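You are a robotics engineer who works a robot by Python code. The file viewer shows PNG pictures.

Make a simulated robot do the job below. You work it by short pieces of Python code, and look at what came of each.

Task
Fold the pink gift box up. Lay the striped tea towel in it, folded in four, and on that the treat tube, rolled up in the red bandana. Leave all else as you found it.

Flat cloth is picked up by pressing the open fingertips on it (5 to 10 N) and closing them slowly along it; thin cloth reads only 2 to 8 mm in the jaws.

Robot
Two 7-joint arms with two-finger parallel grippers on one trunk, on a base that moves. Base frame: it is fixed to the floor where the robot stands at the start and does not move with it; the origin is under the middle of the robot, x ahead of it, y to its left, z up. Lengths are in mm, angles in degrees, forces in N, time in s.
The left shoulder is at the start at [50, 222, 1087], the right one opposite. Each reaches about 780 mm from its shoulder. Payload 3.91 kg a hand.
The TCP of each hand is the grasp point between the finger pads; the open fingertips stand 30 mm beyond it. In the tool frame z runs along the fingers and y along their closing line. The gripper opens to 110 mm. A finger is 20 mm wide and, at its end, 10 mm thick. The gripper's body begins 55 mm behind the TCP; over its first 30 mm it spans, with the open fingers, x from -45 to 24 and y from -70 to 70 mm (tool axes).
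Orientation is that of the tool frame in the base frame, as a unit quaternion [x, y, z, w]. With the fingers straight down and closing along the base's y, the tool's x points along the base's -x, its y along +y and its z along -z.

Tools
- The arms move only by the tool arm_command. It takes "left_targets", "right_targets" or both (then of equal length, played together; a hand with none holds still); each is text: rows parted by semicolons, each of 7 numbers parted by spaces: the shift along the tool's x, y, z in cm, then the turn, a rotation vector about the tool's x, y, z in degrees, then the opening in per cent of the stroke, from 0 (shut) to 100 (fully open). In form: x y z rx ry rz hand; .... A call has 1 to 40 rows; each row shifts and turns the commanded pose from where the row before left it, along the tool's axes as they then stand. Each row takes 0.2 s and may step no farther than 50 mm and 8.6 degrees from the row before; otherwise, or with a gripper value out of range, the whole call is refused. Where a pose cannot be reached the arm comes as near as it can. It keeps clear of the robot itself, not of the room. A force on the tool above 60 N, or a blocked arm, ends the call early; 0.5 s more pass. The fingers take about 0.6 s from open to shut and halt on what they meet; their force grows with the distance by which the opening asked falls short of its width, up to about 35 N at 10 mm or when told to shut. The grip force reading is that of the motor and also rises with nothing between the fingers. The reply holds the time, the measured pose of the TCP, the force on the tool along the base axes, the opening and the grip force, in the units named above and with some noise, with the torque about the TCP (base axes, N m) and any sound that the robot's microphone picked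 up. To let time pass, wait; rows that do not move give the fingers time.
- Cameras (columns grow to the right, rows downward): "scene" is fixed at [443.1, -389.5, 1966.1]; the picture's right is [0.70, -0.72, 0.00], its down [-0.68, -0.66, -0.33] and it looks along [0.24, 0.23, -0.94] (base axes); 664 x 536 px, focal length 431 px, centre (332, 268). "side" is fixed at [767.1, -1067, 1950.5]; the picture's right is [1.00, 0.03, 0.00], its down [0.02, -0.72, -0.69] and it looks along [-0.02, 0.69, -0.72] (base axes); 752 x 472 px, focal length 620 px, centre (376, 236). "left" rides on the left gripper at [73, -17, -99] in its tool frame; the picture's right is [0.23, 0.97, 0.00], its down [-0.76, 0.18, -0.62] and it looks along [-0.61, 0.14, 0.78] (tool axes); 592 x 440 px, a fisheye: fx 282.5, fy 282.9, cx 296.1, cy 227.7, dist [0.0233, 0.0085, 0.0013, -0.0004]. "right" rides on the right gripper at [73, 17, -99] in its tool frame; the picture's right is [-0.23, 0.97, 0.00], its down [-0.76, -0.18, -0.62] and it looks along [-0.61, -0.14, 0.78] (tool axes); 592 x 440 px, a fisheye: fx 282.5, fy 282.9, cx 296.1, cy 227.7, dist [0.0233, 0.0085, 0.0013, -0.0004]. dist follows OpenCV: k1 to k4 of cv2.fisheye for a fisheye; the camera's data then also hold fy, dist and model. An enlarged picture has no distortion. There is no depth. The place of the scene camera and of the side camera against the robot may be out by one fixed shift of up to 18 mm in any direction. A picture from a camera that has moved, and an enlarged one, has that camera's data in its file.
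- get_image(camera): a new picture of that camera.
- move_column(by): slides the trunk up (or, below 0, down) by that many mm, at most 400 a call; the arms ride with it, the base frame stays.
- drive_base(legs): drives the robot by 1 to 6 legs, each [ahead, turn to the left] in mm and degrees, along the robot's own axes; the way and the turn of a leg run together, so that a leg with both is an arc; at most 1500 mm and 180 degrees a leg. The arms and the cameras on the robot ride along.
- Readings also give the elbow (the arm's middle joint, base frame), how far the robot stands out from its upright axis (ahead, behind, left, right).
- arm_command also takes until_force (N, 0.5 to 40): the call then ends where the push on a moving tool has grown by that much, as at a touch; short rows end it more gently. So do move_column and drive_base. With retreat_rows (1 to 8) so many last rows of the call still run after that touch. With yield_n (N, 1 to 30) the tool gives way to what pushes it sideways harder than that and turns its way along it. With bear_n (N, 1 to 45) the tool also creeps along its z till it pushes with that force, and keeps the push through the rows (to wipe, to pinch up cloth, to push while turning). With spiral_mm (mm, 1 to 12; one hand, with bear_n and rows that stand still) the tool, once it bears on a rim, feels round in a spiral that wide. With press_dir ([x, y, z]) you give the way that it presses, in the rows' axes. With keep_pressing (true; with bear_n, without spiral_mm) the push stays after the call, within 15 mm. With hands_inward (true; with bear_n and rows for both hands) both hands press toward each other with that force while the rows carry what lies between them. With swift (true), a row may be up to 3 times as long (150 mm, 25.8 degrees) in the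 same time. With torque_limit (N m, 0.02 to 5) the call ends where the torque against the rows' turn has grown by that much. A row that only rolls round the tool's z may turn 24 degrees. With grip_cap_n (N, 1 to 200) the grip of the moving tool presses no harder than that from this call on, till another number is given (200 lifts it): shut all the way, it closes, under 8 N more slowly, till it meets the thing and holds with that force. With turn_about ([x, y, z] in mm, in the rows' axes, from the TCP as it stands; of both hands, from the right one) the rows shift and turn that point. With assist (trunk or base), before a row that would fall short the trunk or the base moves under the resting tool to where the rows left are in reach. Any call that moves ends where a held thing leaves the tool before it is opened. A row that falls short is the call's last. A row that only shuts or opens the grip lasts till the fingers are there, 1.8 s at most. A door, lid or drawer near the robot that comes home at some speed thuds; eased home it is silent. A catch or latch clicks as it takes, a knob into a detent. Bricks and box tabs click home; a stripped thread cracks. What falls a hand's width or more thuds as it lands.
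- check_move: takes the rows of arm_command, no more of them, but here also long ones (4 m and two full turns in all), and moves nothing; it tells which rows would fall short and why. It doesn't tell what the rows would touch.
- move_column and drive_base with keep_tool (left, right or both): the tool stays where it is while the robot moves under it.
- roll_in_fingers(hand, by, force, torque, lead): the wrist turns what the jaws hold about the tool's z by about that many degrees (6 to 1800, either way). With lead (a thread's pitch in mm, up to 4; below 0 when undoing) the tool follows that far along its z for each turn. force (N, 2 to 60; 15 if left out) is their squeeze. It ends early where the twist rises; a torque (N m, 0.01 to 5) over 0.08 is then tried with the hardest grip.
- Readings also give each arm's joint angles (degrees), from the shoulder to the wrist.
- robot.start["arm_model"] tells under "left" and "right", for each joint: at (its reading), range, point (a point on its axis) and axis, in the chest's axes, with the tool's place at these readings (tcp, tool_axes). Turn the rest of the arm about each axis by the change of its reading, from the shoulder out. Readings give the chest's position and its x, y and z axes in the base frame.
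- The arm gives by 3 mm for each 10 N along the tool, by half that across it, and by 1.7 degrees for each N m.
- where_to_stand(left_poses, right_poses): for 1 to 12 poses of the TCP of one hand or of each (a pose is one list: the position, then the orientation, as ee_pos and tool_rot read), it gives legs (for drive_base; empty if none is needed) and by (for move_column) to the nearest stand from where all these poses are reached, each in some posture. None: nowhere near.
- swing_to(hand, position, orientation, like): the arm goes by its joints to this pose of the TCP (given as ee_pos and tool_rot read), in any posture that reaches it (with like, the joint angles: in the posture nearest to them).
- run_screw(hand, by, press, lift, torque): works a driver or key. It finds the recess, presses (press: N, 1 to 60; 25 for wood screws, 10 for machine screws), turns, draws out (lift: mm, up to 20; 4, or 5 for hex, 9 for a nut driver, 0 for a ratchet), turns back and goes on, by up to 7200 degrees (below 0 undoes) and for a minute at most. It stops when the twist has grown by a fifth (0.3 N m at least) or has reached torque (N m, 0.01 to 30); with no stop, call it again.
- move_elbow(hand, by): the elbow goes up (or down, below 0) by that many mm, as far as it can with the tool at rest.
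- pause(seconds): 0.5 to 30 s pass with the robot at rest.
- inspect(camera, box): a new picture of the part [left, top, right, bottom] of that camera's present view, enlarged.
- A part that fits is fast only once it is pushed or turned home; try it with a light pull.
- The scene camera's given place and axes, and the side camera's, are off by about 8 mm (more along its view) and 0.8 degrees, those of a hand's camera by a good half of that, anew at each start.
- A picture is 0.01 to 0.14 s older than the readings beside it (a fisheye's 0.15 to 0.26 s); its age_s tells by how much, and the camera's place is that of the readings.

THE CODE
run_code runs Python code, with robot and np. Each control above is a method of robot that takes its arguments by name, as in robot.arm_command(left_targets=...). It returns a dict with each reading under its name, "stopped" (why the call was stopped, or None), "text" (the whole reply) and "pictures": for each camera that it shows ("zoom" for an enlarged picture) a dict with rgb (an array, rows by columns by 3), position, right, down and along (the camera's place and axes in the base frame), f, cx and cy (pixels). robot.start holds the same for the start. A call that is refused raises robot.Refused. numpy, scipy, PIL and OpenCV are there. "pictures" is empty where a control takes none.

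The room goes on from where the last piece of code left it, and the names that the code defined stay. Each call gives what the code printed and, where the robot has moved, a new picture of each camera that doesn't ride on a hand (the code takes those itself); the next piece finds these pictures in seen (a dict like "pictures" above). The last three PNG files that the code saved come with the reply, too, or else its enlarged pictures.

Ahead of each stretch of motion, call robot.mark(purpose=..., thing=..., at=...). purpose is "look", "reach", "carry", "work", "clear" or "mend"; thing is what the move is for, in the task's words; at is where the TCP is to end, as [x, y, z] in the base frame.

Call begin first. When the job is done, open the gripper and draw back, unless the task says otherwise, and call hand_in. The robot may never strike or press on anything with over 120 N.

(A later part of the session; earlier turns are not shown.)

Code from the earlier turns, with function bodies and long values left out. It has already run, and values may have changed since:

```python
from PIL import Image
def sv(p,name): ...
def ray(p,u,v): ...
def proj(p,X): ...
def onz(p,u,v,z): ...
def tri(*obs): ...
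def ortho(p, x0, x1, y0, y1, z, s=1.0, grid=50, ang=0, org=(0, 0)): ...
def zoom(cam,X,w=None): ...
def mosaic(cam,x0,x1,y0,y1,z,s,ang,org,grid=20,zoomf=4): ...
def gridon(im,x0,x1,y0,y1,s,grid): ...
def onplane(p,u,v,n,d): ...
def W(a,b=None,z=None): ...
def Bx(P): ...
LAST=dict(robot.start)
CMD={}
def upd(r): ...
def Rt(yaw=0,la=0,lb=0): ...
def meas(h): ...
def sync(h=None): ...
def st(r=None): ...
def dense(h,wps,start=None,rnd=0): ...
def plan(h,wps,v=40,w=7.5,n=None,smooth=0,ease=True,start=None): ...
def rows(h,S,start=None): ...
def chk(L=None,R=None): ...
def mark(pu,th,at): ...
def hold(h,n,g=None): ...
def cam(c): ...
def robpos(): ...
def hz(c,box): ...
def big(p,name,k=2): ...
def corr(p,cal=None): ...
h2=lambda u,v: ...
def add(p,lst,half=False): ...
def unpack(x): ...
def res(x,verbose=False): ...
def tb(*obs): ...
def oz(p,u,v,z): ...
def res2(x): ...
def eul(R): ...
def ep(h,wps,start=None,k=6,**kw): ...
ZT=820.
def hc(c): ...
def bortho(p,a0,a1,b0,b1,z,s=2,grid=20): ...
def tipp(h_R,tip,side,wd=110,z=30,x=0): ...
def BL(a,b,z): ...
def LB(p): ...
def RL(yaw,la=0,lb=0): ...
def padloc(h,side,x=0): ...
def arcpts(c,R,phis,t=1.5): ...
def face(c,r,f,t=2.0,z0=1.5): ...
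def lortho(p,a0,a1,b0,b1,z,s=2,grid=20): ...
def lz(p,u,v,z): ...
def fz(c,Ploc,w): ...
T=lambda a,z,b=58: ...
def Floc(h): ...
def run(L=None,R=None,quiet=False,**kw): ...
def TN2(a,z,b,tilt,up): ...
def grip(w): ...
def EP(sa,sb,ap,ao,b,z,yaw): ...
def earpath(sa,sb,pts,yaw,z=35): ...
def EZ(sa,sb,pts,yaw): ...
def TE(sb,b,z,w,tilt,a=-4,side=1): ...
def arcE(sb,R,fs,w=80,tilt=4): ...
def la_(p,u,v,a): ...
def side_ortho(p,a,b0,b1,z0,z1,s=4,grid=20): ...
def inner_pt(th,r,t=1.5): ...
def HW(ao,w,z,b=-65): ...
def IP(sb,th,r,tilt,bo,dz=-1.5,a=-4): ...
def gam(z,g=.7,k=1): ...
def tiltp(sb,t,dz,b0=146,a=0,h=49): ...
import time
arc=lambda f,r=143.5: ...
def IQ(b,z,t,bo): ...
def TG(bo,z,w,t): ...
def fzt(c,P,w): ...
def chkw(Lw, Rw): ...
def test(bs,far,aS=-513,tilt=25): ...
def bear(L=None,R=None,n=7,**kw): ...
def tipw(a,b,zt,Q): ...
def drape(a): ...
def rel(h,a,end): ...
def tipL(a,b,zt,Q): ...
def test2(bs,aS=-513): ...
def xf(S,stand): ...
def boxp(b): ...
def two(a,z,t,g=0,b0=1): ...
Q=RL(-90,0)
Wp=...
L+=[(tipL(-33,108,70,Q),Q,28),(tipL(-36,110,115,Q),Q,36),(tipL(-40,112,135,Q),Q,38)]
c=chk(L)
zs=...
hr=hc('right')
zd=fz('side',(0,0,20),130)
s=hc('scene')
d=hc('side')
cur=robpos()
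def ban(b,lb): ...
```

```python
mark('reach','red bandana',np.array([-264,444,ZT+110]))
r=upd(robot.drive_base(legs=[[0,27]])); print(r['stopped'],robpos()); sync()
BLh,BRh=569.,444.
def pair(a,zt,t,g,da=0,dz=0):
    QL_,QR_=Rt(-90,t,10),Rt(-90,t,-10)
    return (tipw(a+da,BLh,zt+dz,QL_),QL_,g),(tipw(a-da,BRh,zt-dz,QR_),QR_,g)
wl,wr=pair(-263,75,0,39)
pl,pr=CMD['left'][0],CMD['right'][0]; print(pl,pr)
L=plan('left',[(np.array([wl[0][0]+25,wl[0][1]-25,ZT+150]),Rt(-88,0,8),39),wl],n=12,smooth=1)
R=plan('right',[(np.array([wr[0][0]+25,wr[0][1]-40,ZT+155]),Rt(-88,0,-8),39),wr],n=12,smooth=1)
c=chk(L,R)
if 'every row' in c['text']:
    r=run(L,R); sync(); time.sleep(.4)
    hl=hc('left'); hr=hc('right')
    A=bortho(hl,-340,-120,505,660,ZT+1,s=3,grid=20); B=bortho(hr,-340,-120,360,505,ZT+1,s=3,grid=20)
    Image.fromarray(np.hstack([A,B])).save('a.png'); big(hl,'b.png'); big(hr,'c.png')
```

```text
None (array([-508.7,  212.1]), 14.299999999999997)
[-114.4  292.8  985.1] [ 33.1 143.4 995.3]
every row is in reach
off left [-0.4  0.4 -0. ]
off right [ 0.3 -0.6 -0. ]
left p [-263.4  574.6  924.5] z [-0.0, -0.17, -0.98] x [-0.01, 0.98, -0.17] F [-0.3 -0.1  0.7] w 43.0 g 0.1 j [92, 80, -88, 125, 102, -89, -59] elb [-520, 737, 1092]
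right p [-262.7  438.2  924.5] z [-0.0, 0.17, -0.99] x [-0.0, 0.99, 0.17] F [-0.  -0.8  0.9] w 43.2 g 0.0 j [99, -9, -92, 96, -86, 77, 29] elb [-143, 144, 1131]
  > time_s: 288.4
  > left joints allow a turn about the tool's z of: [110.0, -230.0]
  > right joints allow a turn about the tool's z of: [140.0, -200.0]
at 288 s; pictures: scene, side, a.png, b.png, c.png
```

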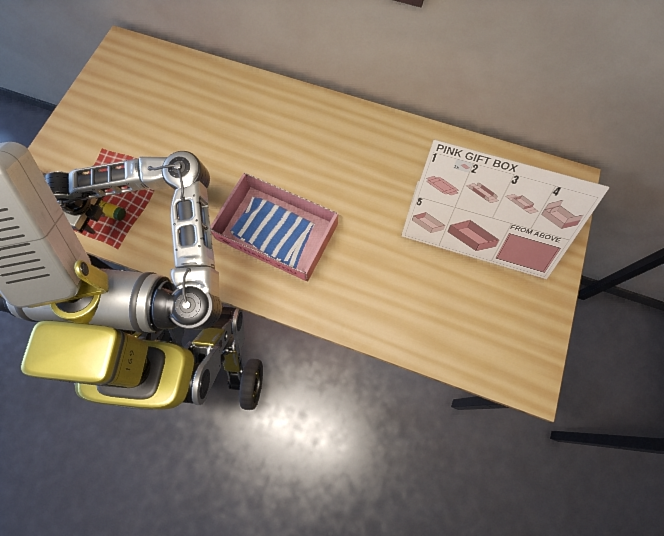

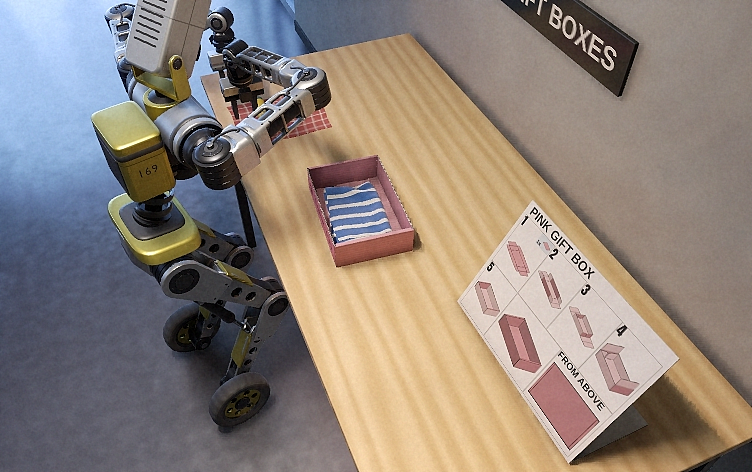

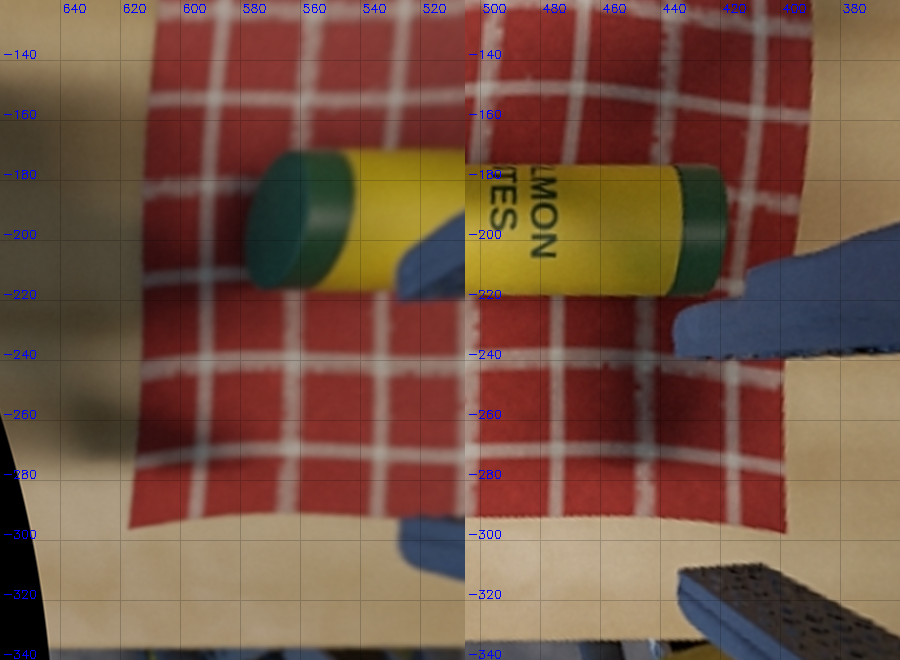

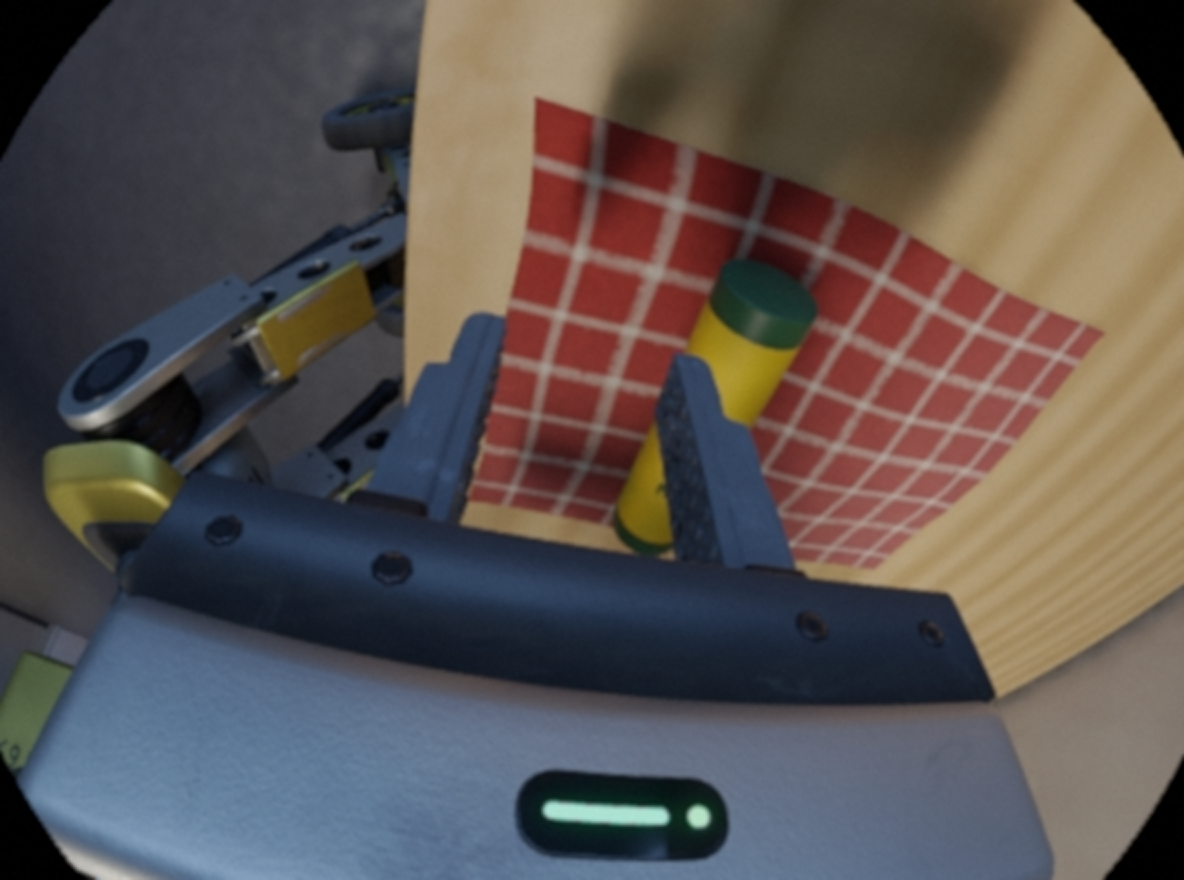

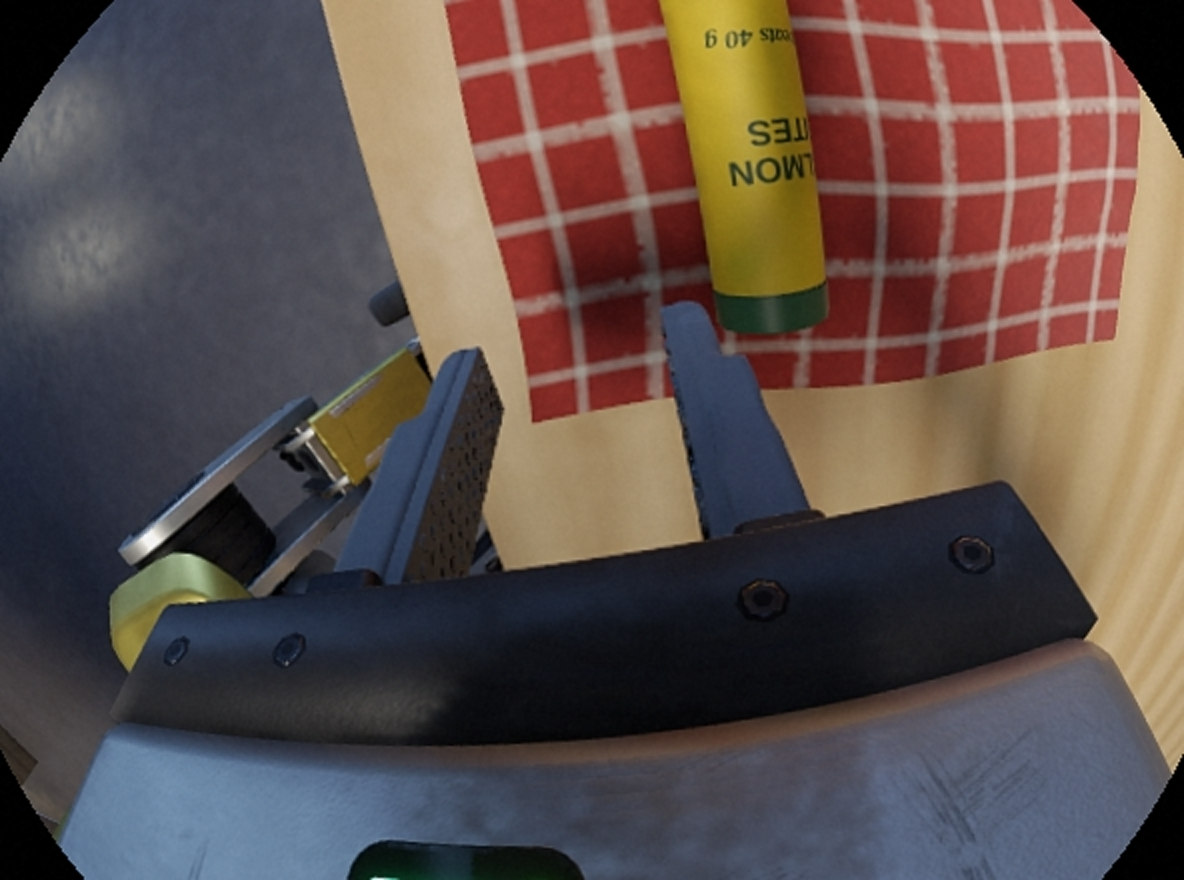

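```python
wl,wr=pair(-263,5,0,39,da=.4)
mark('reach','red bandana: near edge',wr[0])
r=run(plan('left',[wl],v=25,n=4),plan('right',[wr],v=25,n=4),quiet=True)
mark('work','red bandana: pinch the near edge',wr[0])
gs=[39,39,26,13,0,0]
r=bear([(wl[0],wl[1],g) for g in gs],[(wr[0],wr[1],g) for g in gs],n=7); time.sleep(.5)
big(hc('left'),'a.png'); big(hc('right'),'b.png'); sv(fzt('side',(-220,480,ZT+20),90),'c.png')
```

```text
left p [-262.6  573.4  852.1] z [0.01, -0.17, -0.98] x [0.0, 0.98, -0.17] F [-1.1  0.3  6.9] w 1.9 g 34.9 j [82, 80, -92, 125, 92, -77, -61] elb [-518, 736, 1078]
right p [-264.2  440.4  853.4] z [0.0, 0.18, -0.98] x [0.0, 0.98, 0.18] F [-1.1 -1.6  7.8] w 1.9 g 34.9 j [92, -10, -101, 95, -94, 70, 31] elb [-142, 150, 1095]
  > time_s: 292.8
  > left joints allow a turn about the tool's z of: [110.0, -230.0]
  > right joints allow a turn about the tool's z of: [140.0, -200.0]
at 293 s; pictures: scene, side, a.png, b.png, c.png
```

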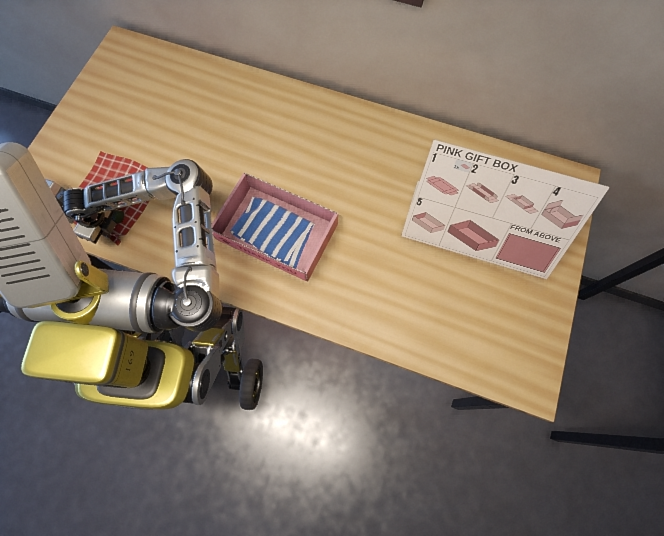

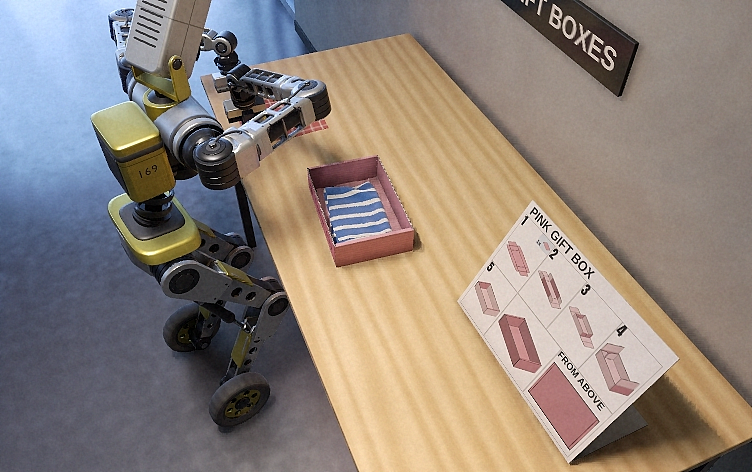

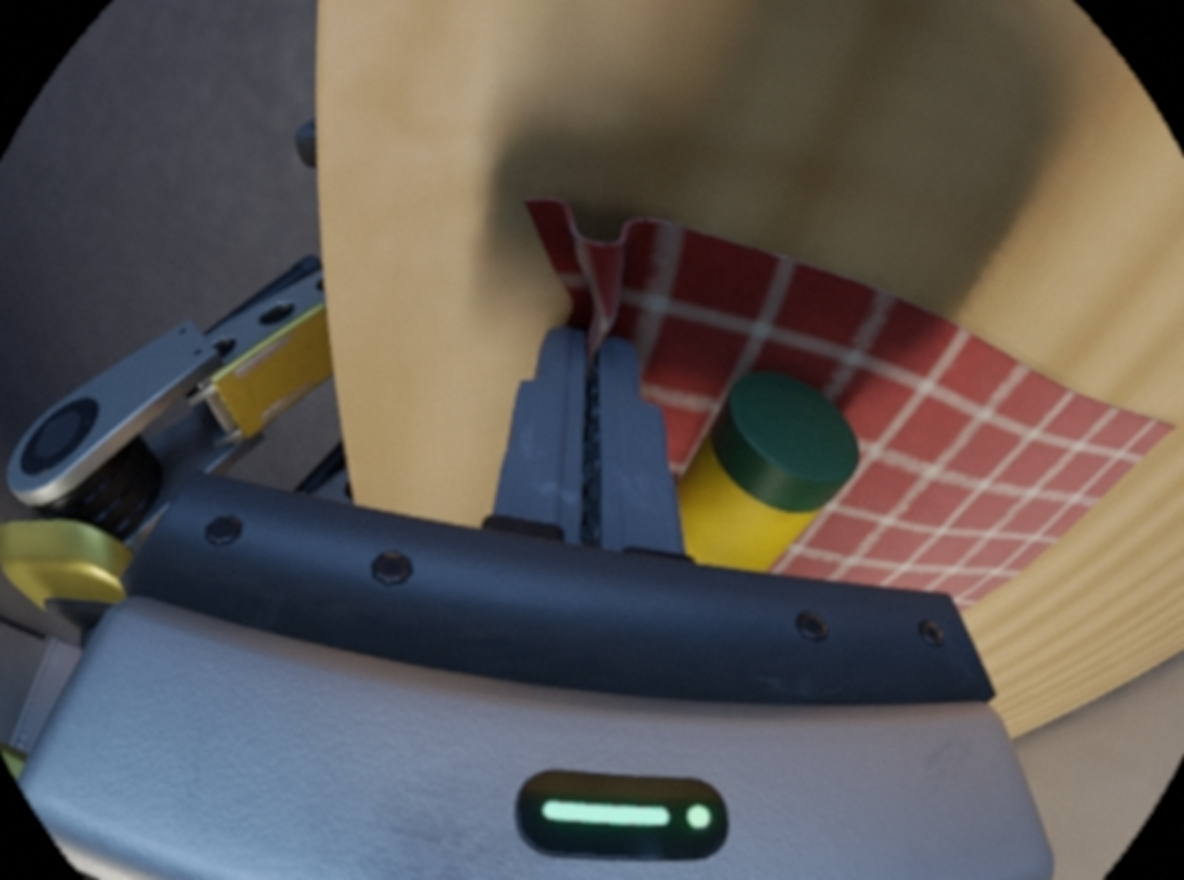

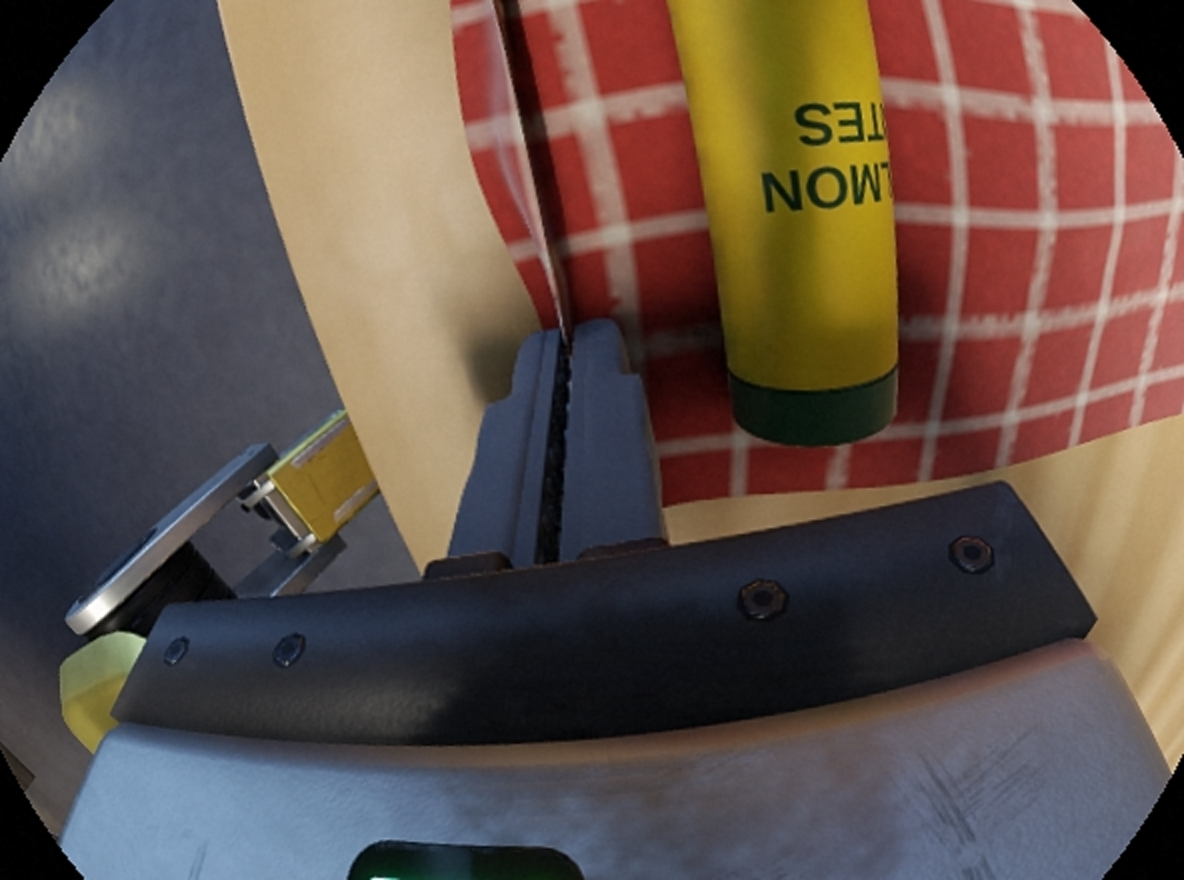

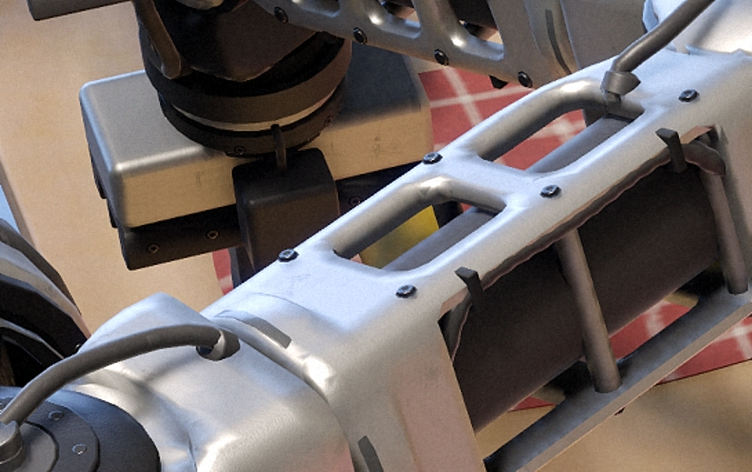

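```python
for h in('left','right'):
    p,Q=meas(h); CMD[h]=(p+Q.apply([0,0,LAST[h+'_wrist_force'][2]/2.8]),CMD[h][1])
P=[(-262,8,0),(-258,20,2),(-250,33,5),(-238,44,9),(-222,50,13),(-203,51,17),(-184,49,20)]
L=plan('left',[pair(*x,0)[0] for x in P],n=14); R=plan('right',[pair(*x,0)[1] for x in P],n=14)
c=chk(L,R)
if 'every row' in c['text']:
    mark('work','red bandana: edge over the treat tube',R[-1][0])
    r=run(L,R); sync(); time.sleep(.8)
    big(hc('left'),'a.png'); big(hc('right'),'b.png'); sv(fzt('scene',(-190,460,ZT+20),90),'c.png')
```

```text
every row is in reach
off left [-0.1 -0.9  0.3]
off right [ 0.9 -1.1 -0.7]
left p [-173.9  573.3  897.1] z [-0.33, -0.18, -0.93] x [-0.05, 0.98, -0.17] F [-0.8 -4.5  0.7] w 1.9 g 35.0 j [90, 53, -92, 91, 107, -101, -63] elb [-382, 705, 1084]
right p [-173.   437.7  896.1] z [-0.34, 0.18, -0.92] x [0.07, 0.98, 0.17] F [-1.3  2.1  1.1] w 1.9 g 35.2 j [87, -3, -89, 73, -73, 80, 1] elb [-127, 116, 1071]
  > time_s: 296.2
  > left joints allow a turn about the tool's z of: [110.0, -240.0]
  > right joints allow a turn about the tool's z of: [200.0, -170.0]
at 296 s; pictures: scene, side, a.png, b.png, c.png
```

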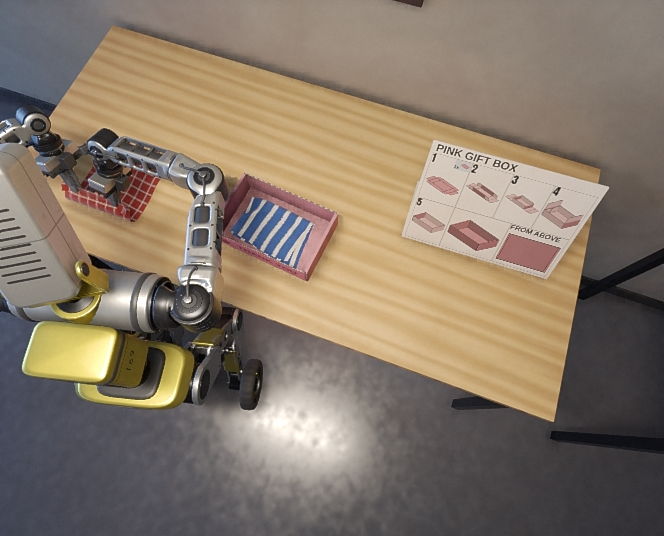

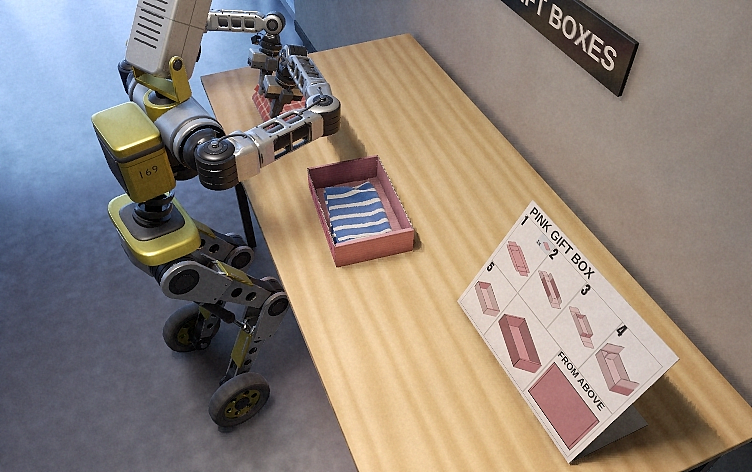

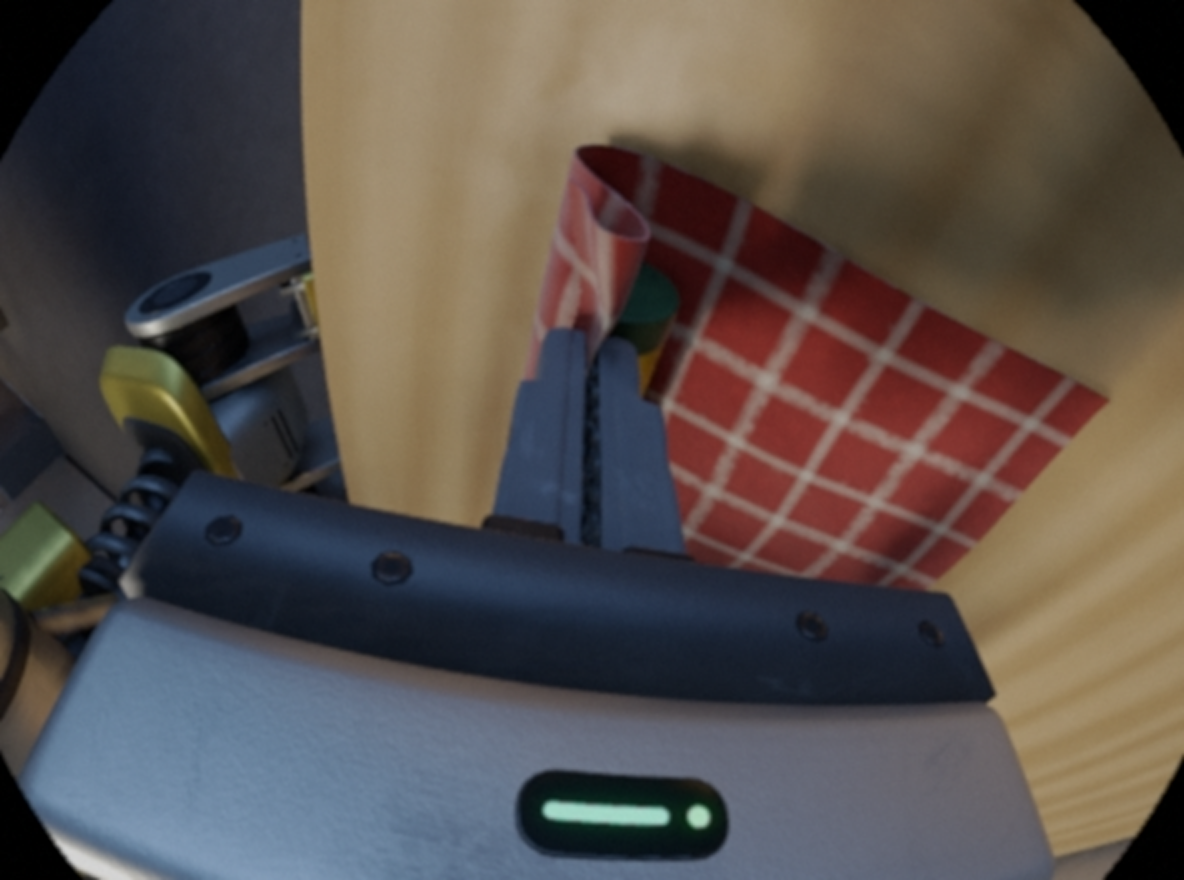

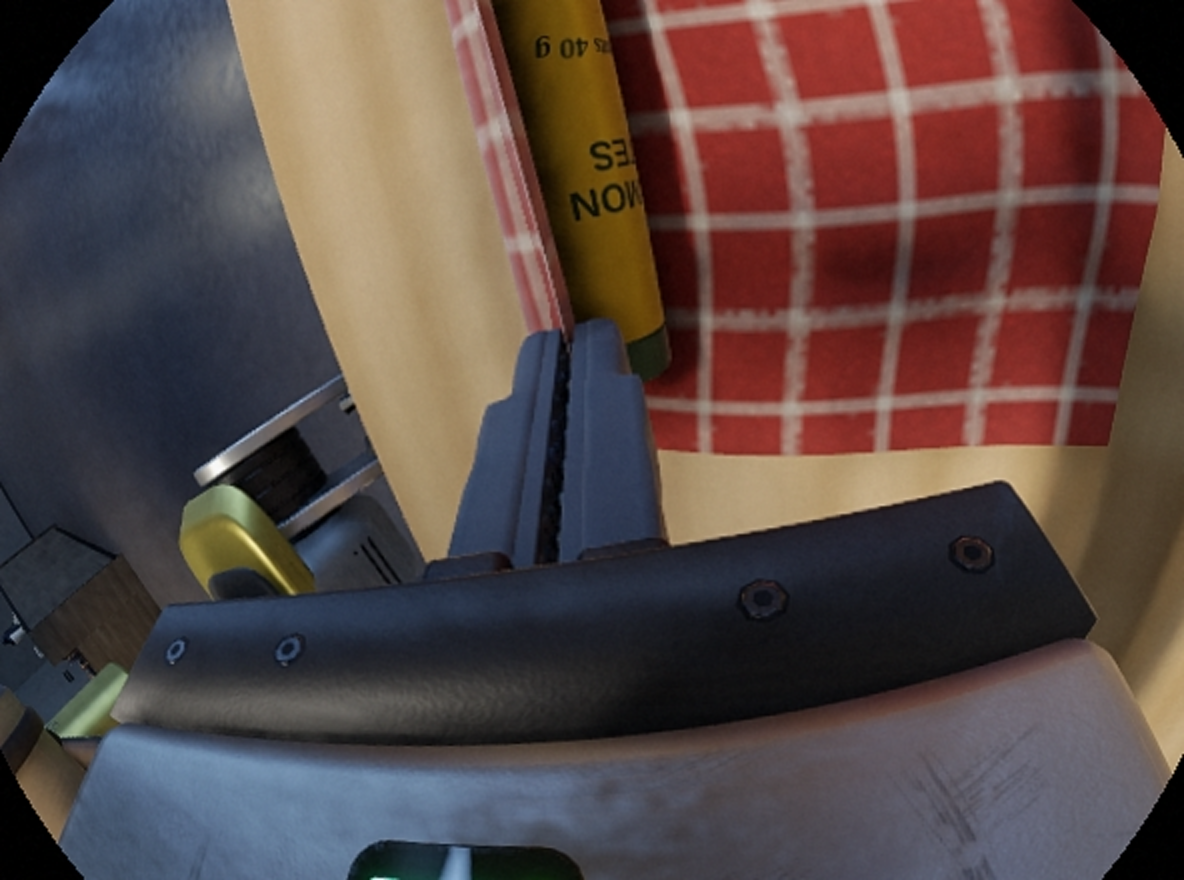

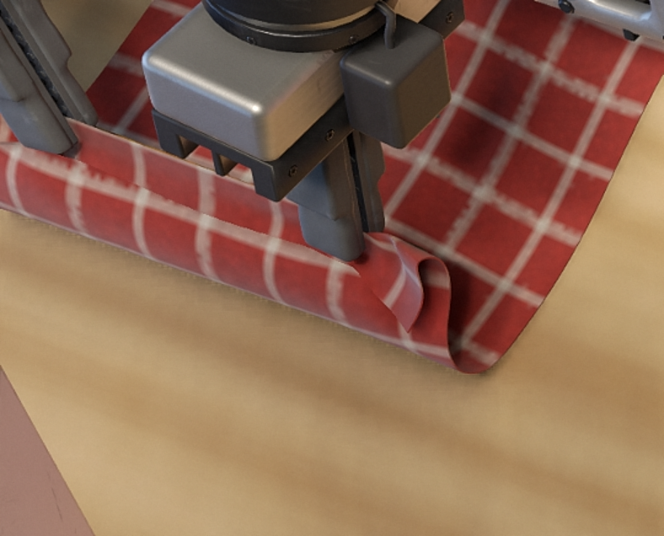

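```python
hl=hc('left'); hr=hc('right')
def axis_from_edge(p,u,v,side,r=19.5,zc=21):
    """a of the axis (along B) from a silhouette point; side=+1 for the far (front) edge"""
    A=oz(p,u,v,ZT+zc); C=Bx(corr(p)['position']); d=(A-C)[[0,2]]; d/=np.linalg.norm(d)
    return round(A[0]-side*r/abs(d[1]),1),round(A[1])
print(axis_from_edge(hr,301,0,1),axis_from_edge(hr,310,50,1),axis_from_edge(hr,331,162,1))
print(axis_from_edge(hl,339,150,1,r=20.3))
A=bortho(hl,-240,0,505,660,ZT+1,s=3,grid=20); B=bortho(hr,-240,0,360,505,ZT+1,s=3,grid=20)
Image.fromarray(np.hstack([A,B])).save('a.png'); sv(hz('left',[250,55,380,205]),'b.png')
```

```text
(np.float64(-186.8), 533) (np.float64(-188.4), 505) (np.float64(-189.9), 444)
(np.float64(-190.8), 581)
at 296 s; pictures: a.png, b.png
```

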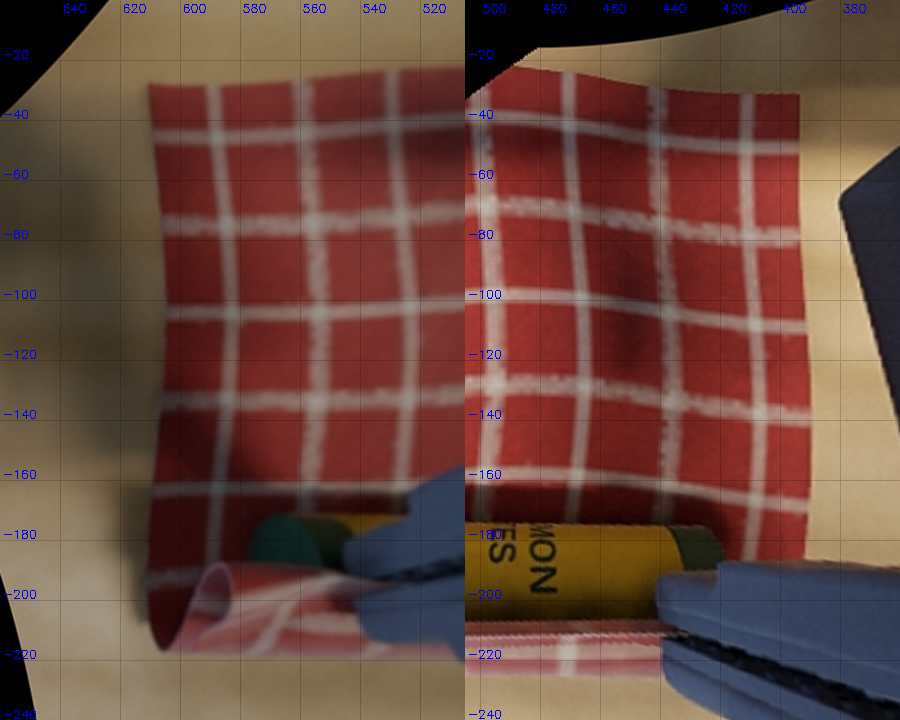

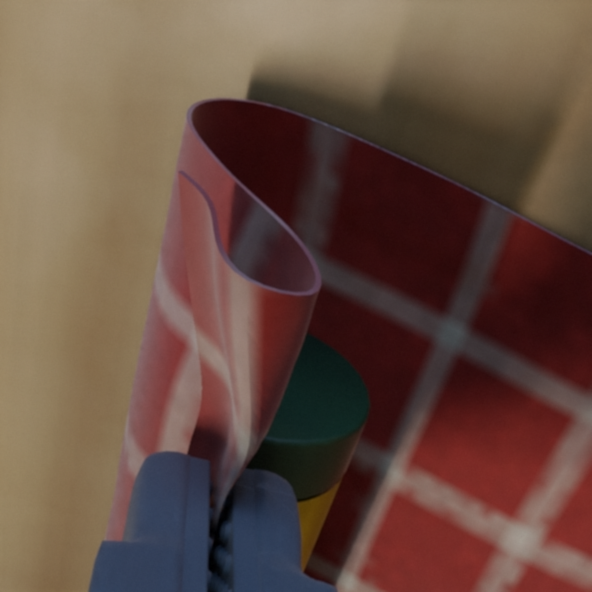

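```python
P=[(-178,47.5,22,0),(-172,45,25,0),(-171,45,25,18),(-164,46,25,18),(-154,46,24,18),(-145,50,21,20),(-144,64,15,32),(-152,78,8,44),(-160,84,2,50)]
L=[pair(*x)[0] for x in P]; R=[pair(*x)[1] for x in P]
L.insert(3,L[2]); R.insert(3,R[2])
c=chk(L,R)
if 'every row' in c['text']:
    mark('work','red bandana: drop the flap over the treat tube',R[-1][0])
    r=run(L,R); sync(); time.sleep(.8)
    hl=hc('left'); hr=hc('right')
    big(hl,'a.png'); big(hr,'b.png'); sv(fzt('scene',(-190,460,ZT+20),90),'c.png')
```

```text
every row is in reach
off left [0.1 0.3 0.3]
off right [ 0.1 -0.5  0.2]
left p [-158.9  574.5  933.8] z [-0.04, -0.17, -0.98] x [-0.01, 0.99, -0.17] F [-0.4  0.2  0. ] w 55.2 g 0.1 j [92, 60, -86, 102, 102, -93, -62] elb [-416, 720, 1093]
right p [-158.9  438.3  933.7] z [-0.03, 0.17, -0.98] x [0.0, 0.99, 0.17] F [ 0.8 -0.8 -0.7] w 54.7 g 0.0 j [97, -4, -92, 81, -82, 79, 9] elb [-130, 118, 1123]
  > time_s: 298.9
  > left joints allow a turn about the tool's z of: [110.0, -230.0]
  > right joints allow a turn about the tool's z of: [190.0, -180.0]
at 299 s; pictures: scene, side, a.png, b.png, c.png
```

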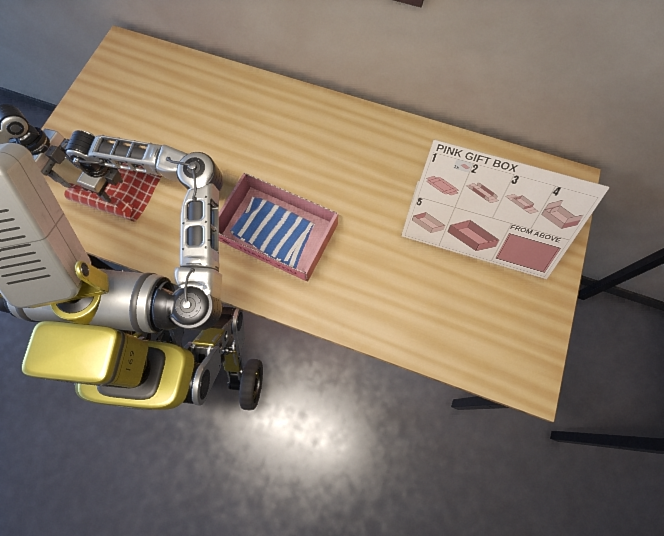

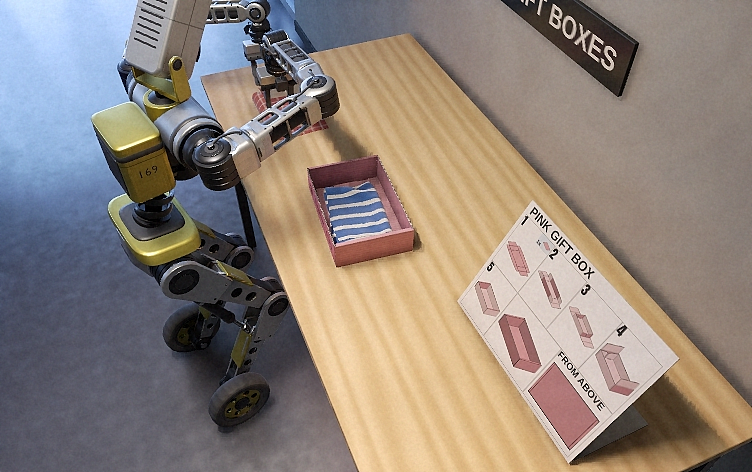

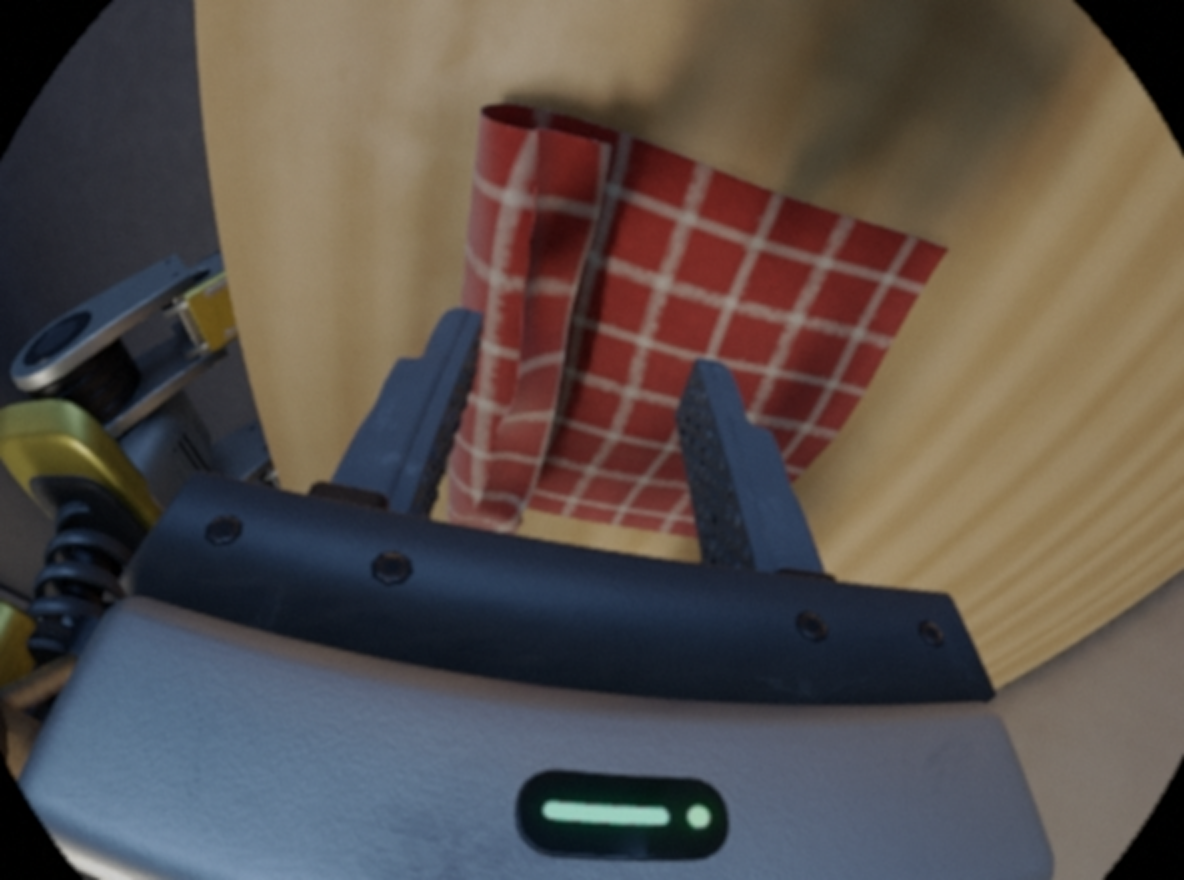

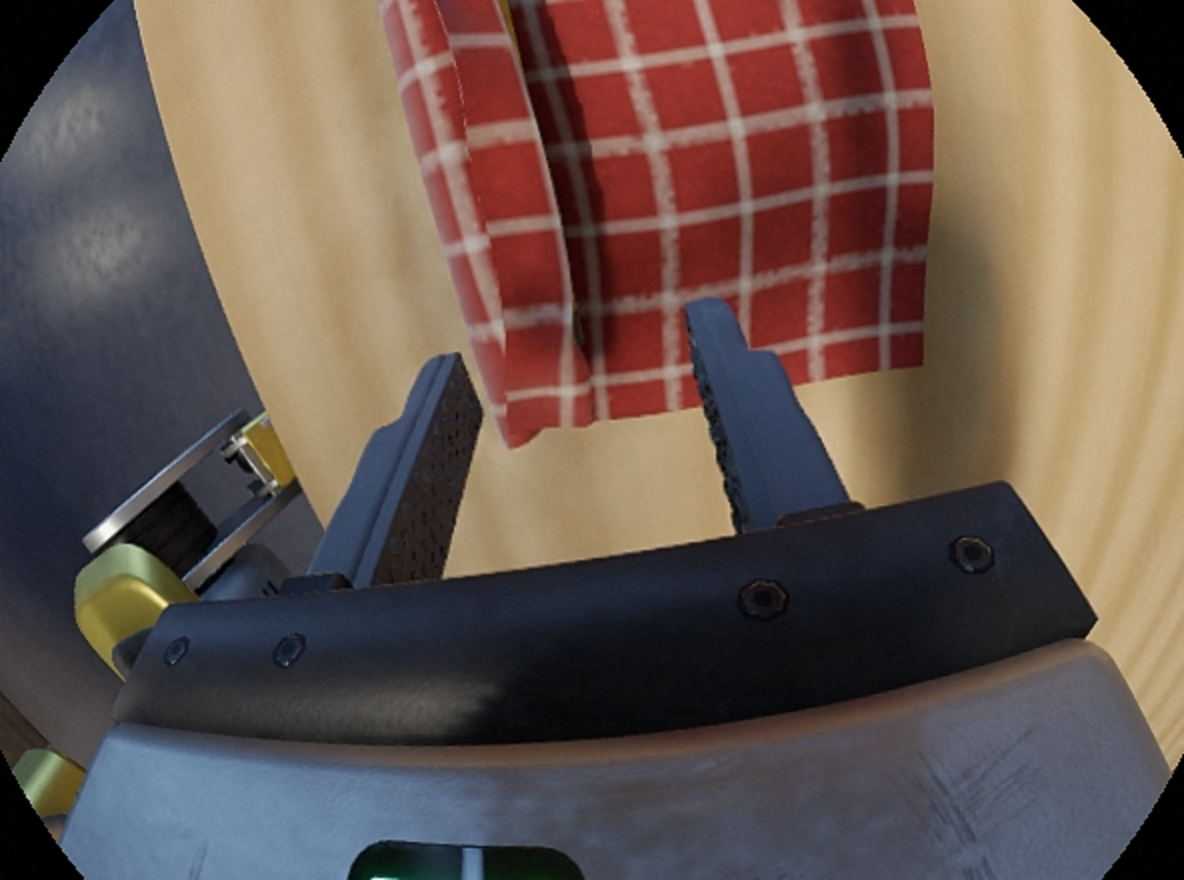

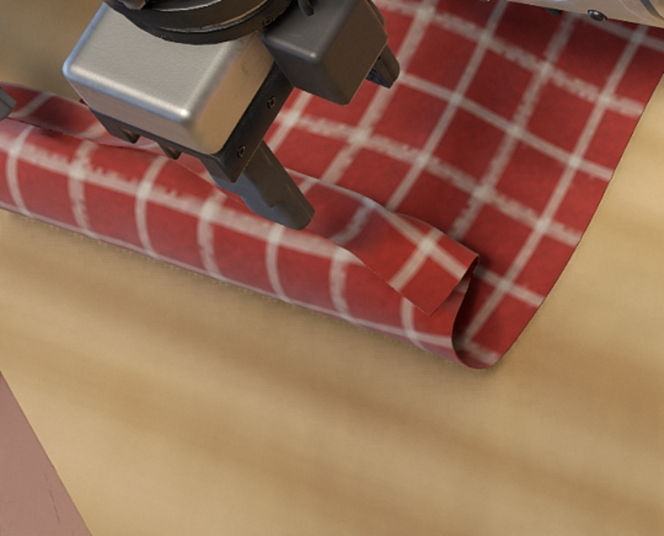

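```python
zs=fzt('scene',(-190,460,ZT+20),90)
zr=hz('right',[170,0,350,240]); zl=hz('left',[200,30,350,270])
sv(zr,'a.png'); sv(zl,'b.png')
A=bortho(hl,-240,-100,505,660,ZT+21,s=4,grid=10); B=bortho(hr,-240,-100,360,505,ZT+21,s=4,grid=10)
Image.fromarray(np.hstack([A,B])).save('c.png')
print('tube front',axis_from_edge(hr,256,10,1),axis_from_edge(hr,291,163,1,r=20.3))
print('rear',axis_from_edge(hr,205,70,-1,r=20.5),axis_from_edge(hr,231,160,-1,r=20.5),axis_from_edge(hl,233,125,-1,r=20.5),axis_from_edge(hl,224,240,-1,r=20.5))
print(tb((hr,296,212),(zs,479,257)),tb((hr,258,224),(zs,432,315)))
```

```text
tube front (np.float64(-184.6), 546) (np.float64(-186.7), 437)
rear (np.float64(-187.1), 516) (np.float64(-186.9), 448) (np.float64(-188.1), 560) (np.float64(-188.0), 426)
(array([-168.5,  402.7,  851.1]), array([0.7, 0.7])) (array([-197.8,  402.2,  858.4]), array([0.8, 0.8]))
at 299 s; pictures: a.png, b.png, c.png
```

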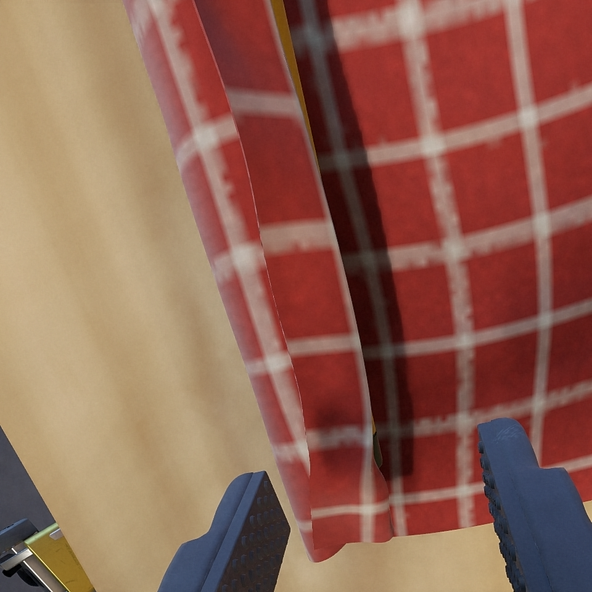

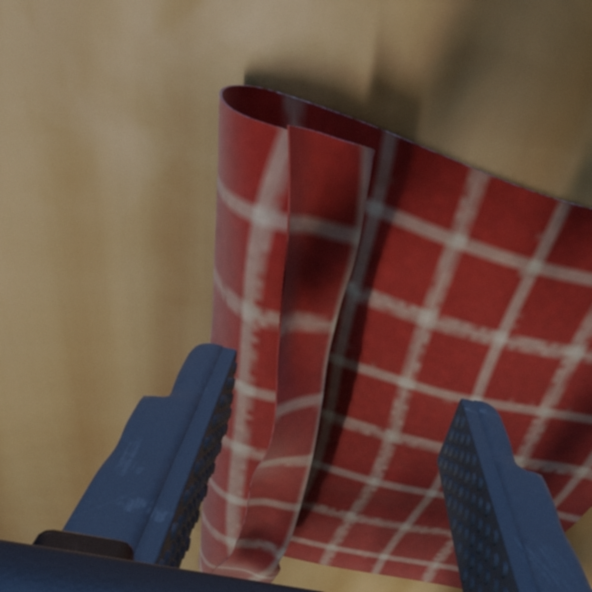

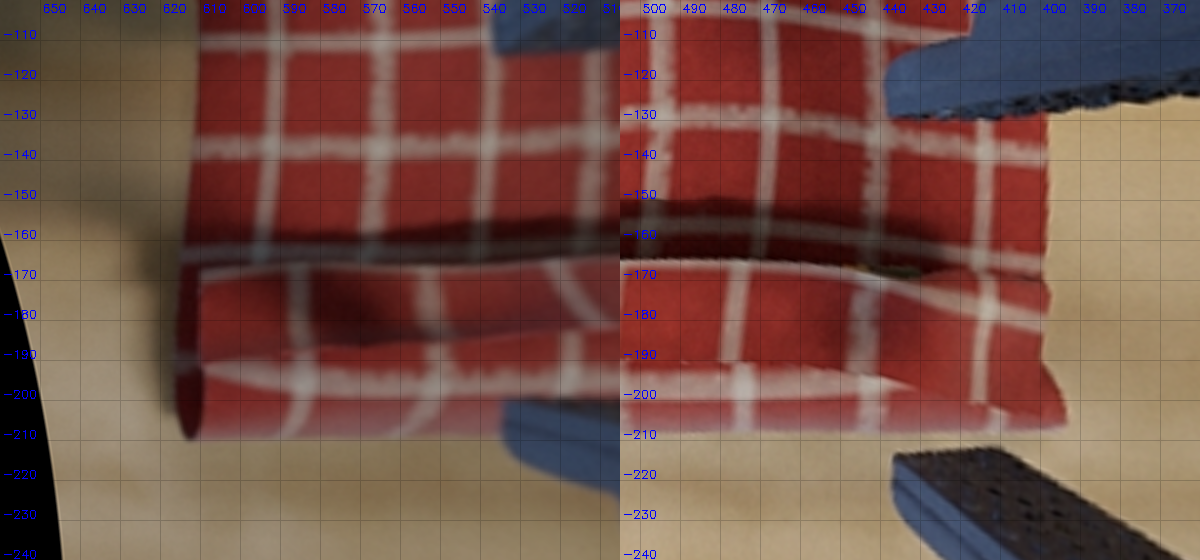

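```python
def stroke(x0,R,w=26,a0=-30,a1=30,f=8,zc=None):
    """hand centre (a,z of the contact), roll travel"""
    zc=R if zc is None else zc; out=[]; th=0; am=np.degrees(np.arcsin(w/2/R))
    def add(al,off,th): out.append((x0+R*th+R*np.sin(np.radians(al))-off,zc+R*np.cos(np.radians(al)),R*th))
    def arc(u,v,off,th):
        for al in np.linspace(u,v,12): add(al,off,th+np.radians(al-u))
        return th+np.radians(v-u)
    def flat(u,v,th):
        for o in np.linspace(u,v,5): add(0,o,th+abs(o-u)/R)
        return th+abs(v-u)/R
    th=arc(a0,0,w/2+f,th); th=flat(w/2+f,w/2,th); th=arc(0,am,w/2,th); th=arc(-am,0,-w/2,th); th=flat(-w/2,-w/2-f,th); th=arc(0,a1,-w/2-f,th)
    return np.array(out)
ZO={'left':1.6,'right':2.9}
def srows(S,xs,pre,g,da=0):
    Ls,Rs=[],[]
    for x in xs:
        z=np.interp(x,S[:,0],S[:,1])
        Ls.append(pair(x+da,z+ZO['left']-pre,0,g)[0]); Rs.append(pair(x-da,z+ZO['right']-pre,0,g)[1])
    return Ls,Rs
S1=stroke(-187,21.3); print(S1[[0,11,16,28,40,45,-1]].round(1))
g26=grip(26); x0=S1[0,0]; z0=S1[0,1]
L=plan('left',[pair(x0-2,62,0,g26)[0],pair(x0-1,z0+6,0,g26)[0]],v=25,n=5,smooth=.5); R=plan('right',[pair(x0-2,62,0,g26)[1],pair(x0-1,z0+7,0,g26)[1]],v=25,n=5,smooth=.5)
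xs=[x0,x0+6,x0+14,x0+22,x0+28]
l2,r2=srows(S1,xs,1.8,g26)
mark('work','treat tube: roll it up in the red bandana',pair(S1[-1,0],42,0,g26)[1][0])
r=run(L+l2+[l2[-1]],R+r2+[r2[-1]]); time.sleep(.5)
hl=hc('left'); hr=hc('right')
big(hl,'a.png'); big(hr,'b.png'); sv(fzt('scene',(-170,460,ZT+20),90),'c.png')
```

```text
[[-218.6   39.7    0. ]
 [-196.8   42.6   11.2]
 [-180.8   42.6   19.2]
 [-153.9   38.2   33.1]
 [-126.9   42.6   47.1]
 [-110.9   42.6   55.1]
 [ -89.1   39.7   66.3]]
off left [0.2 0.4 0.2]
off right [-0.3  0.5  0.3]
left p [-190.4  574.6  892.1] z [-0.0, -0.18, -0.98] x [-0.0, 0.98, -0.18] F [-0.4 -0.   1.4] w 26.4 g 0.0 j [86, 67, -88, 110, 97, -85, -61] elb [-451, 730, 1082]
right p [-191.   439.2  893.5] z [-0.01, 0.17, -0.99] x [-0.0, 0.99, 0.17] F [-2.1  0.5 -1.2] w 25.7 g 0.1 j [94, -5, -96, 87, -88, 74, 16] elb [-131, 125, 1110]
  > time_s: 301.3
  > left joints allow a turn about the tool's z of: [110.0, -230.0]
  > right joints allow a turn about the tool's z of: [170.0, -180.0]
at 301 s; pictures: scene, side, a.png, b.png, c.png
```

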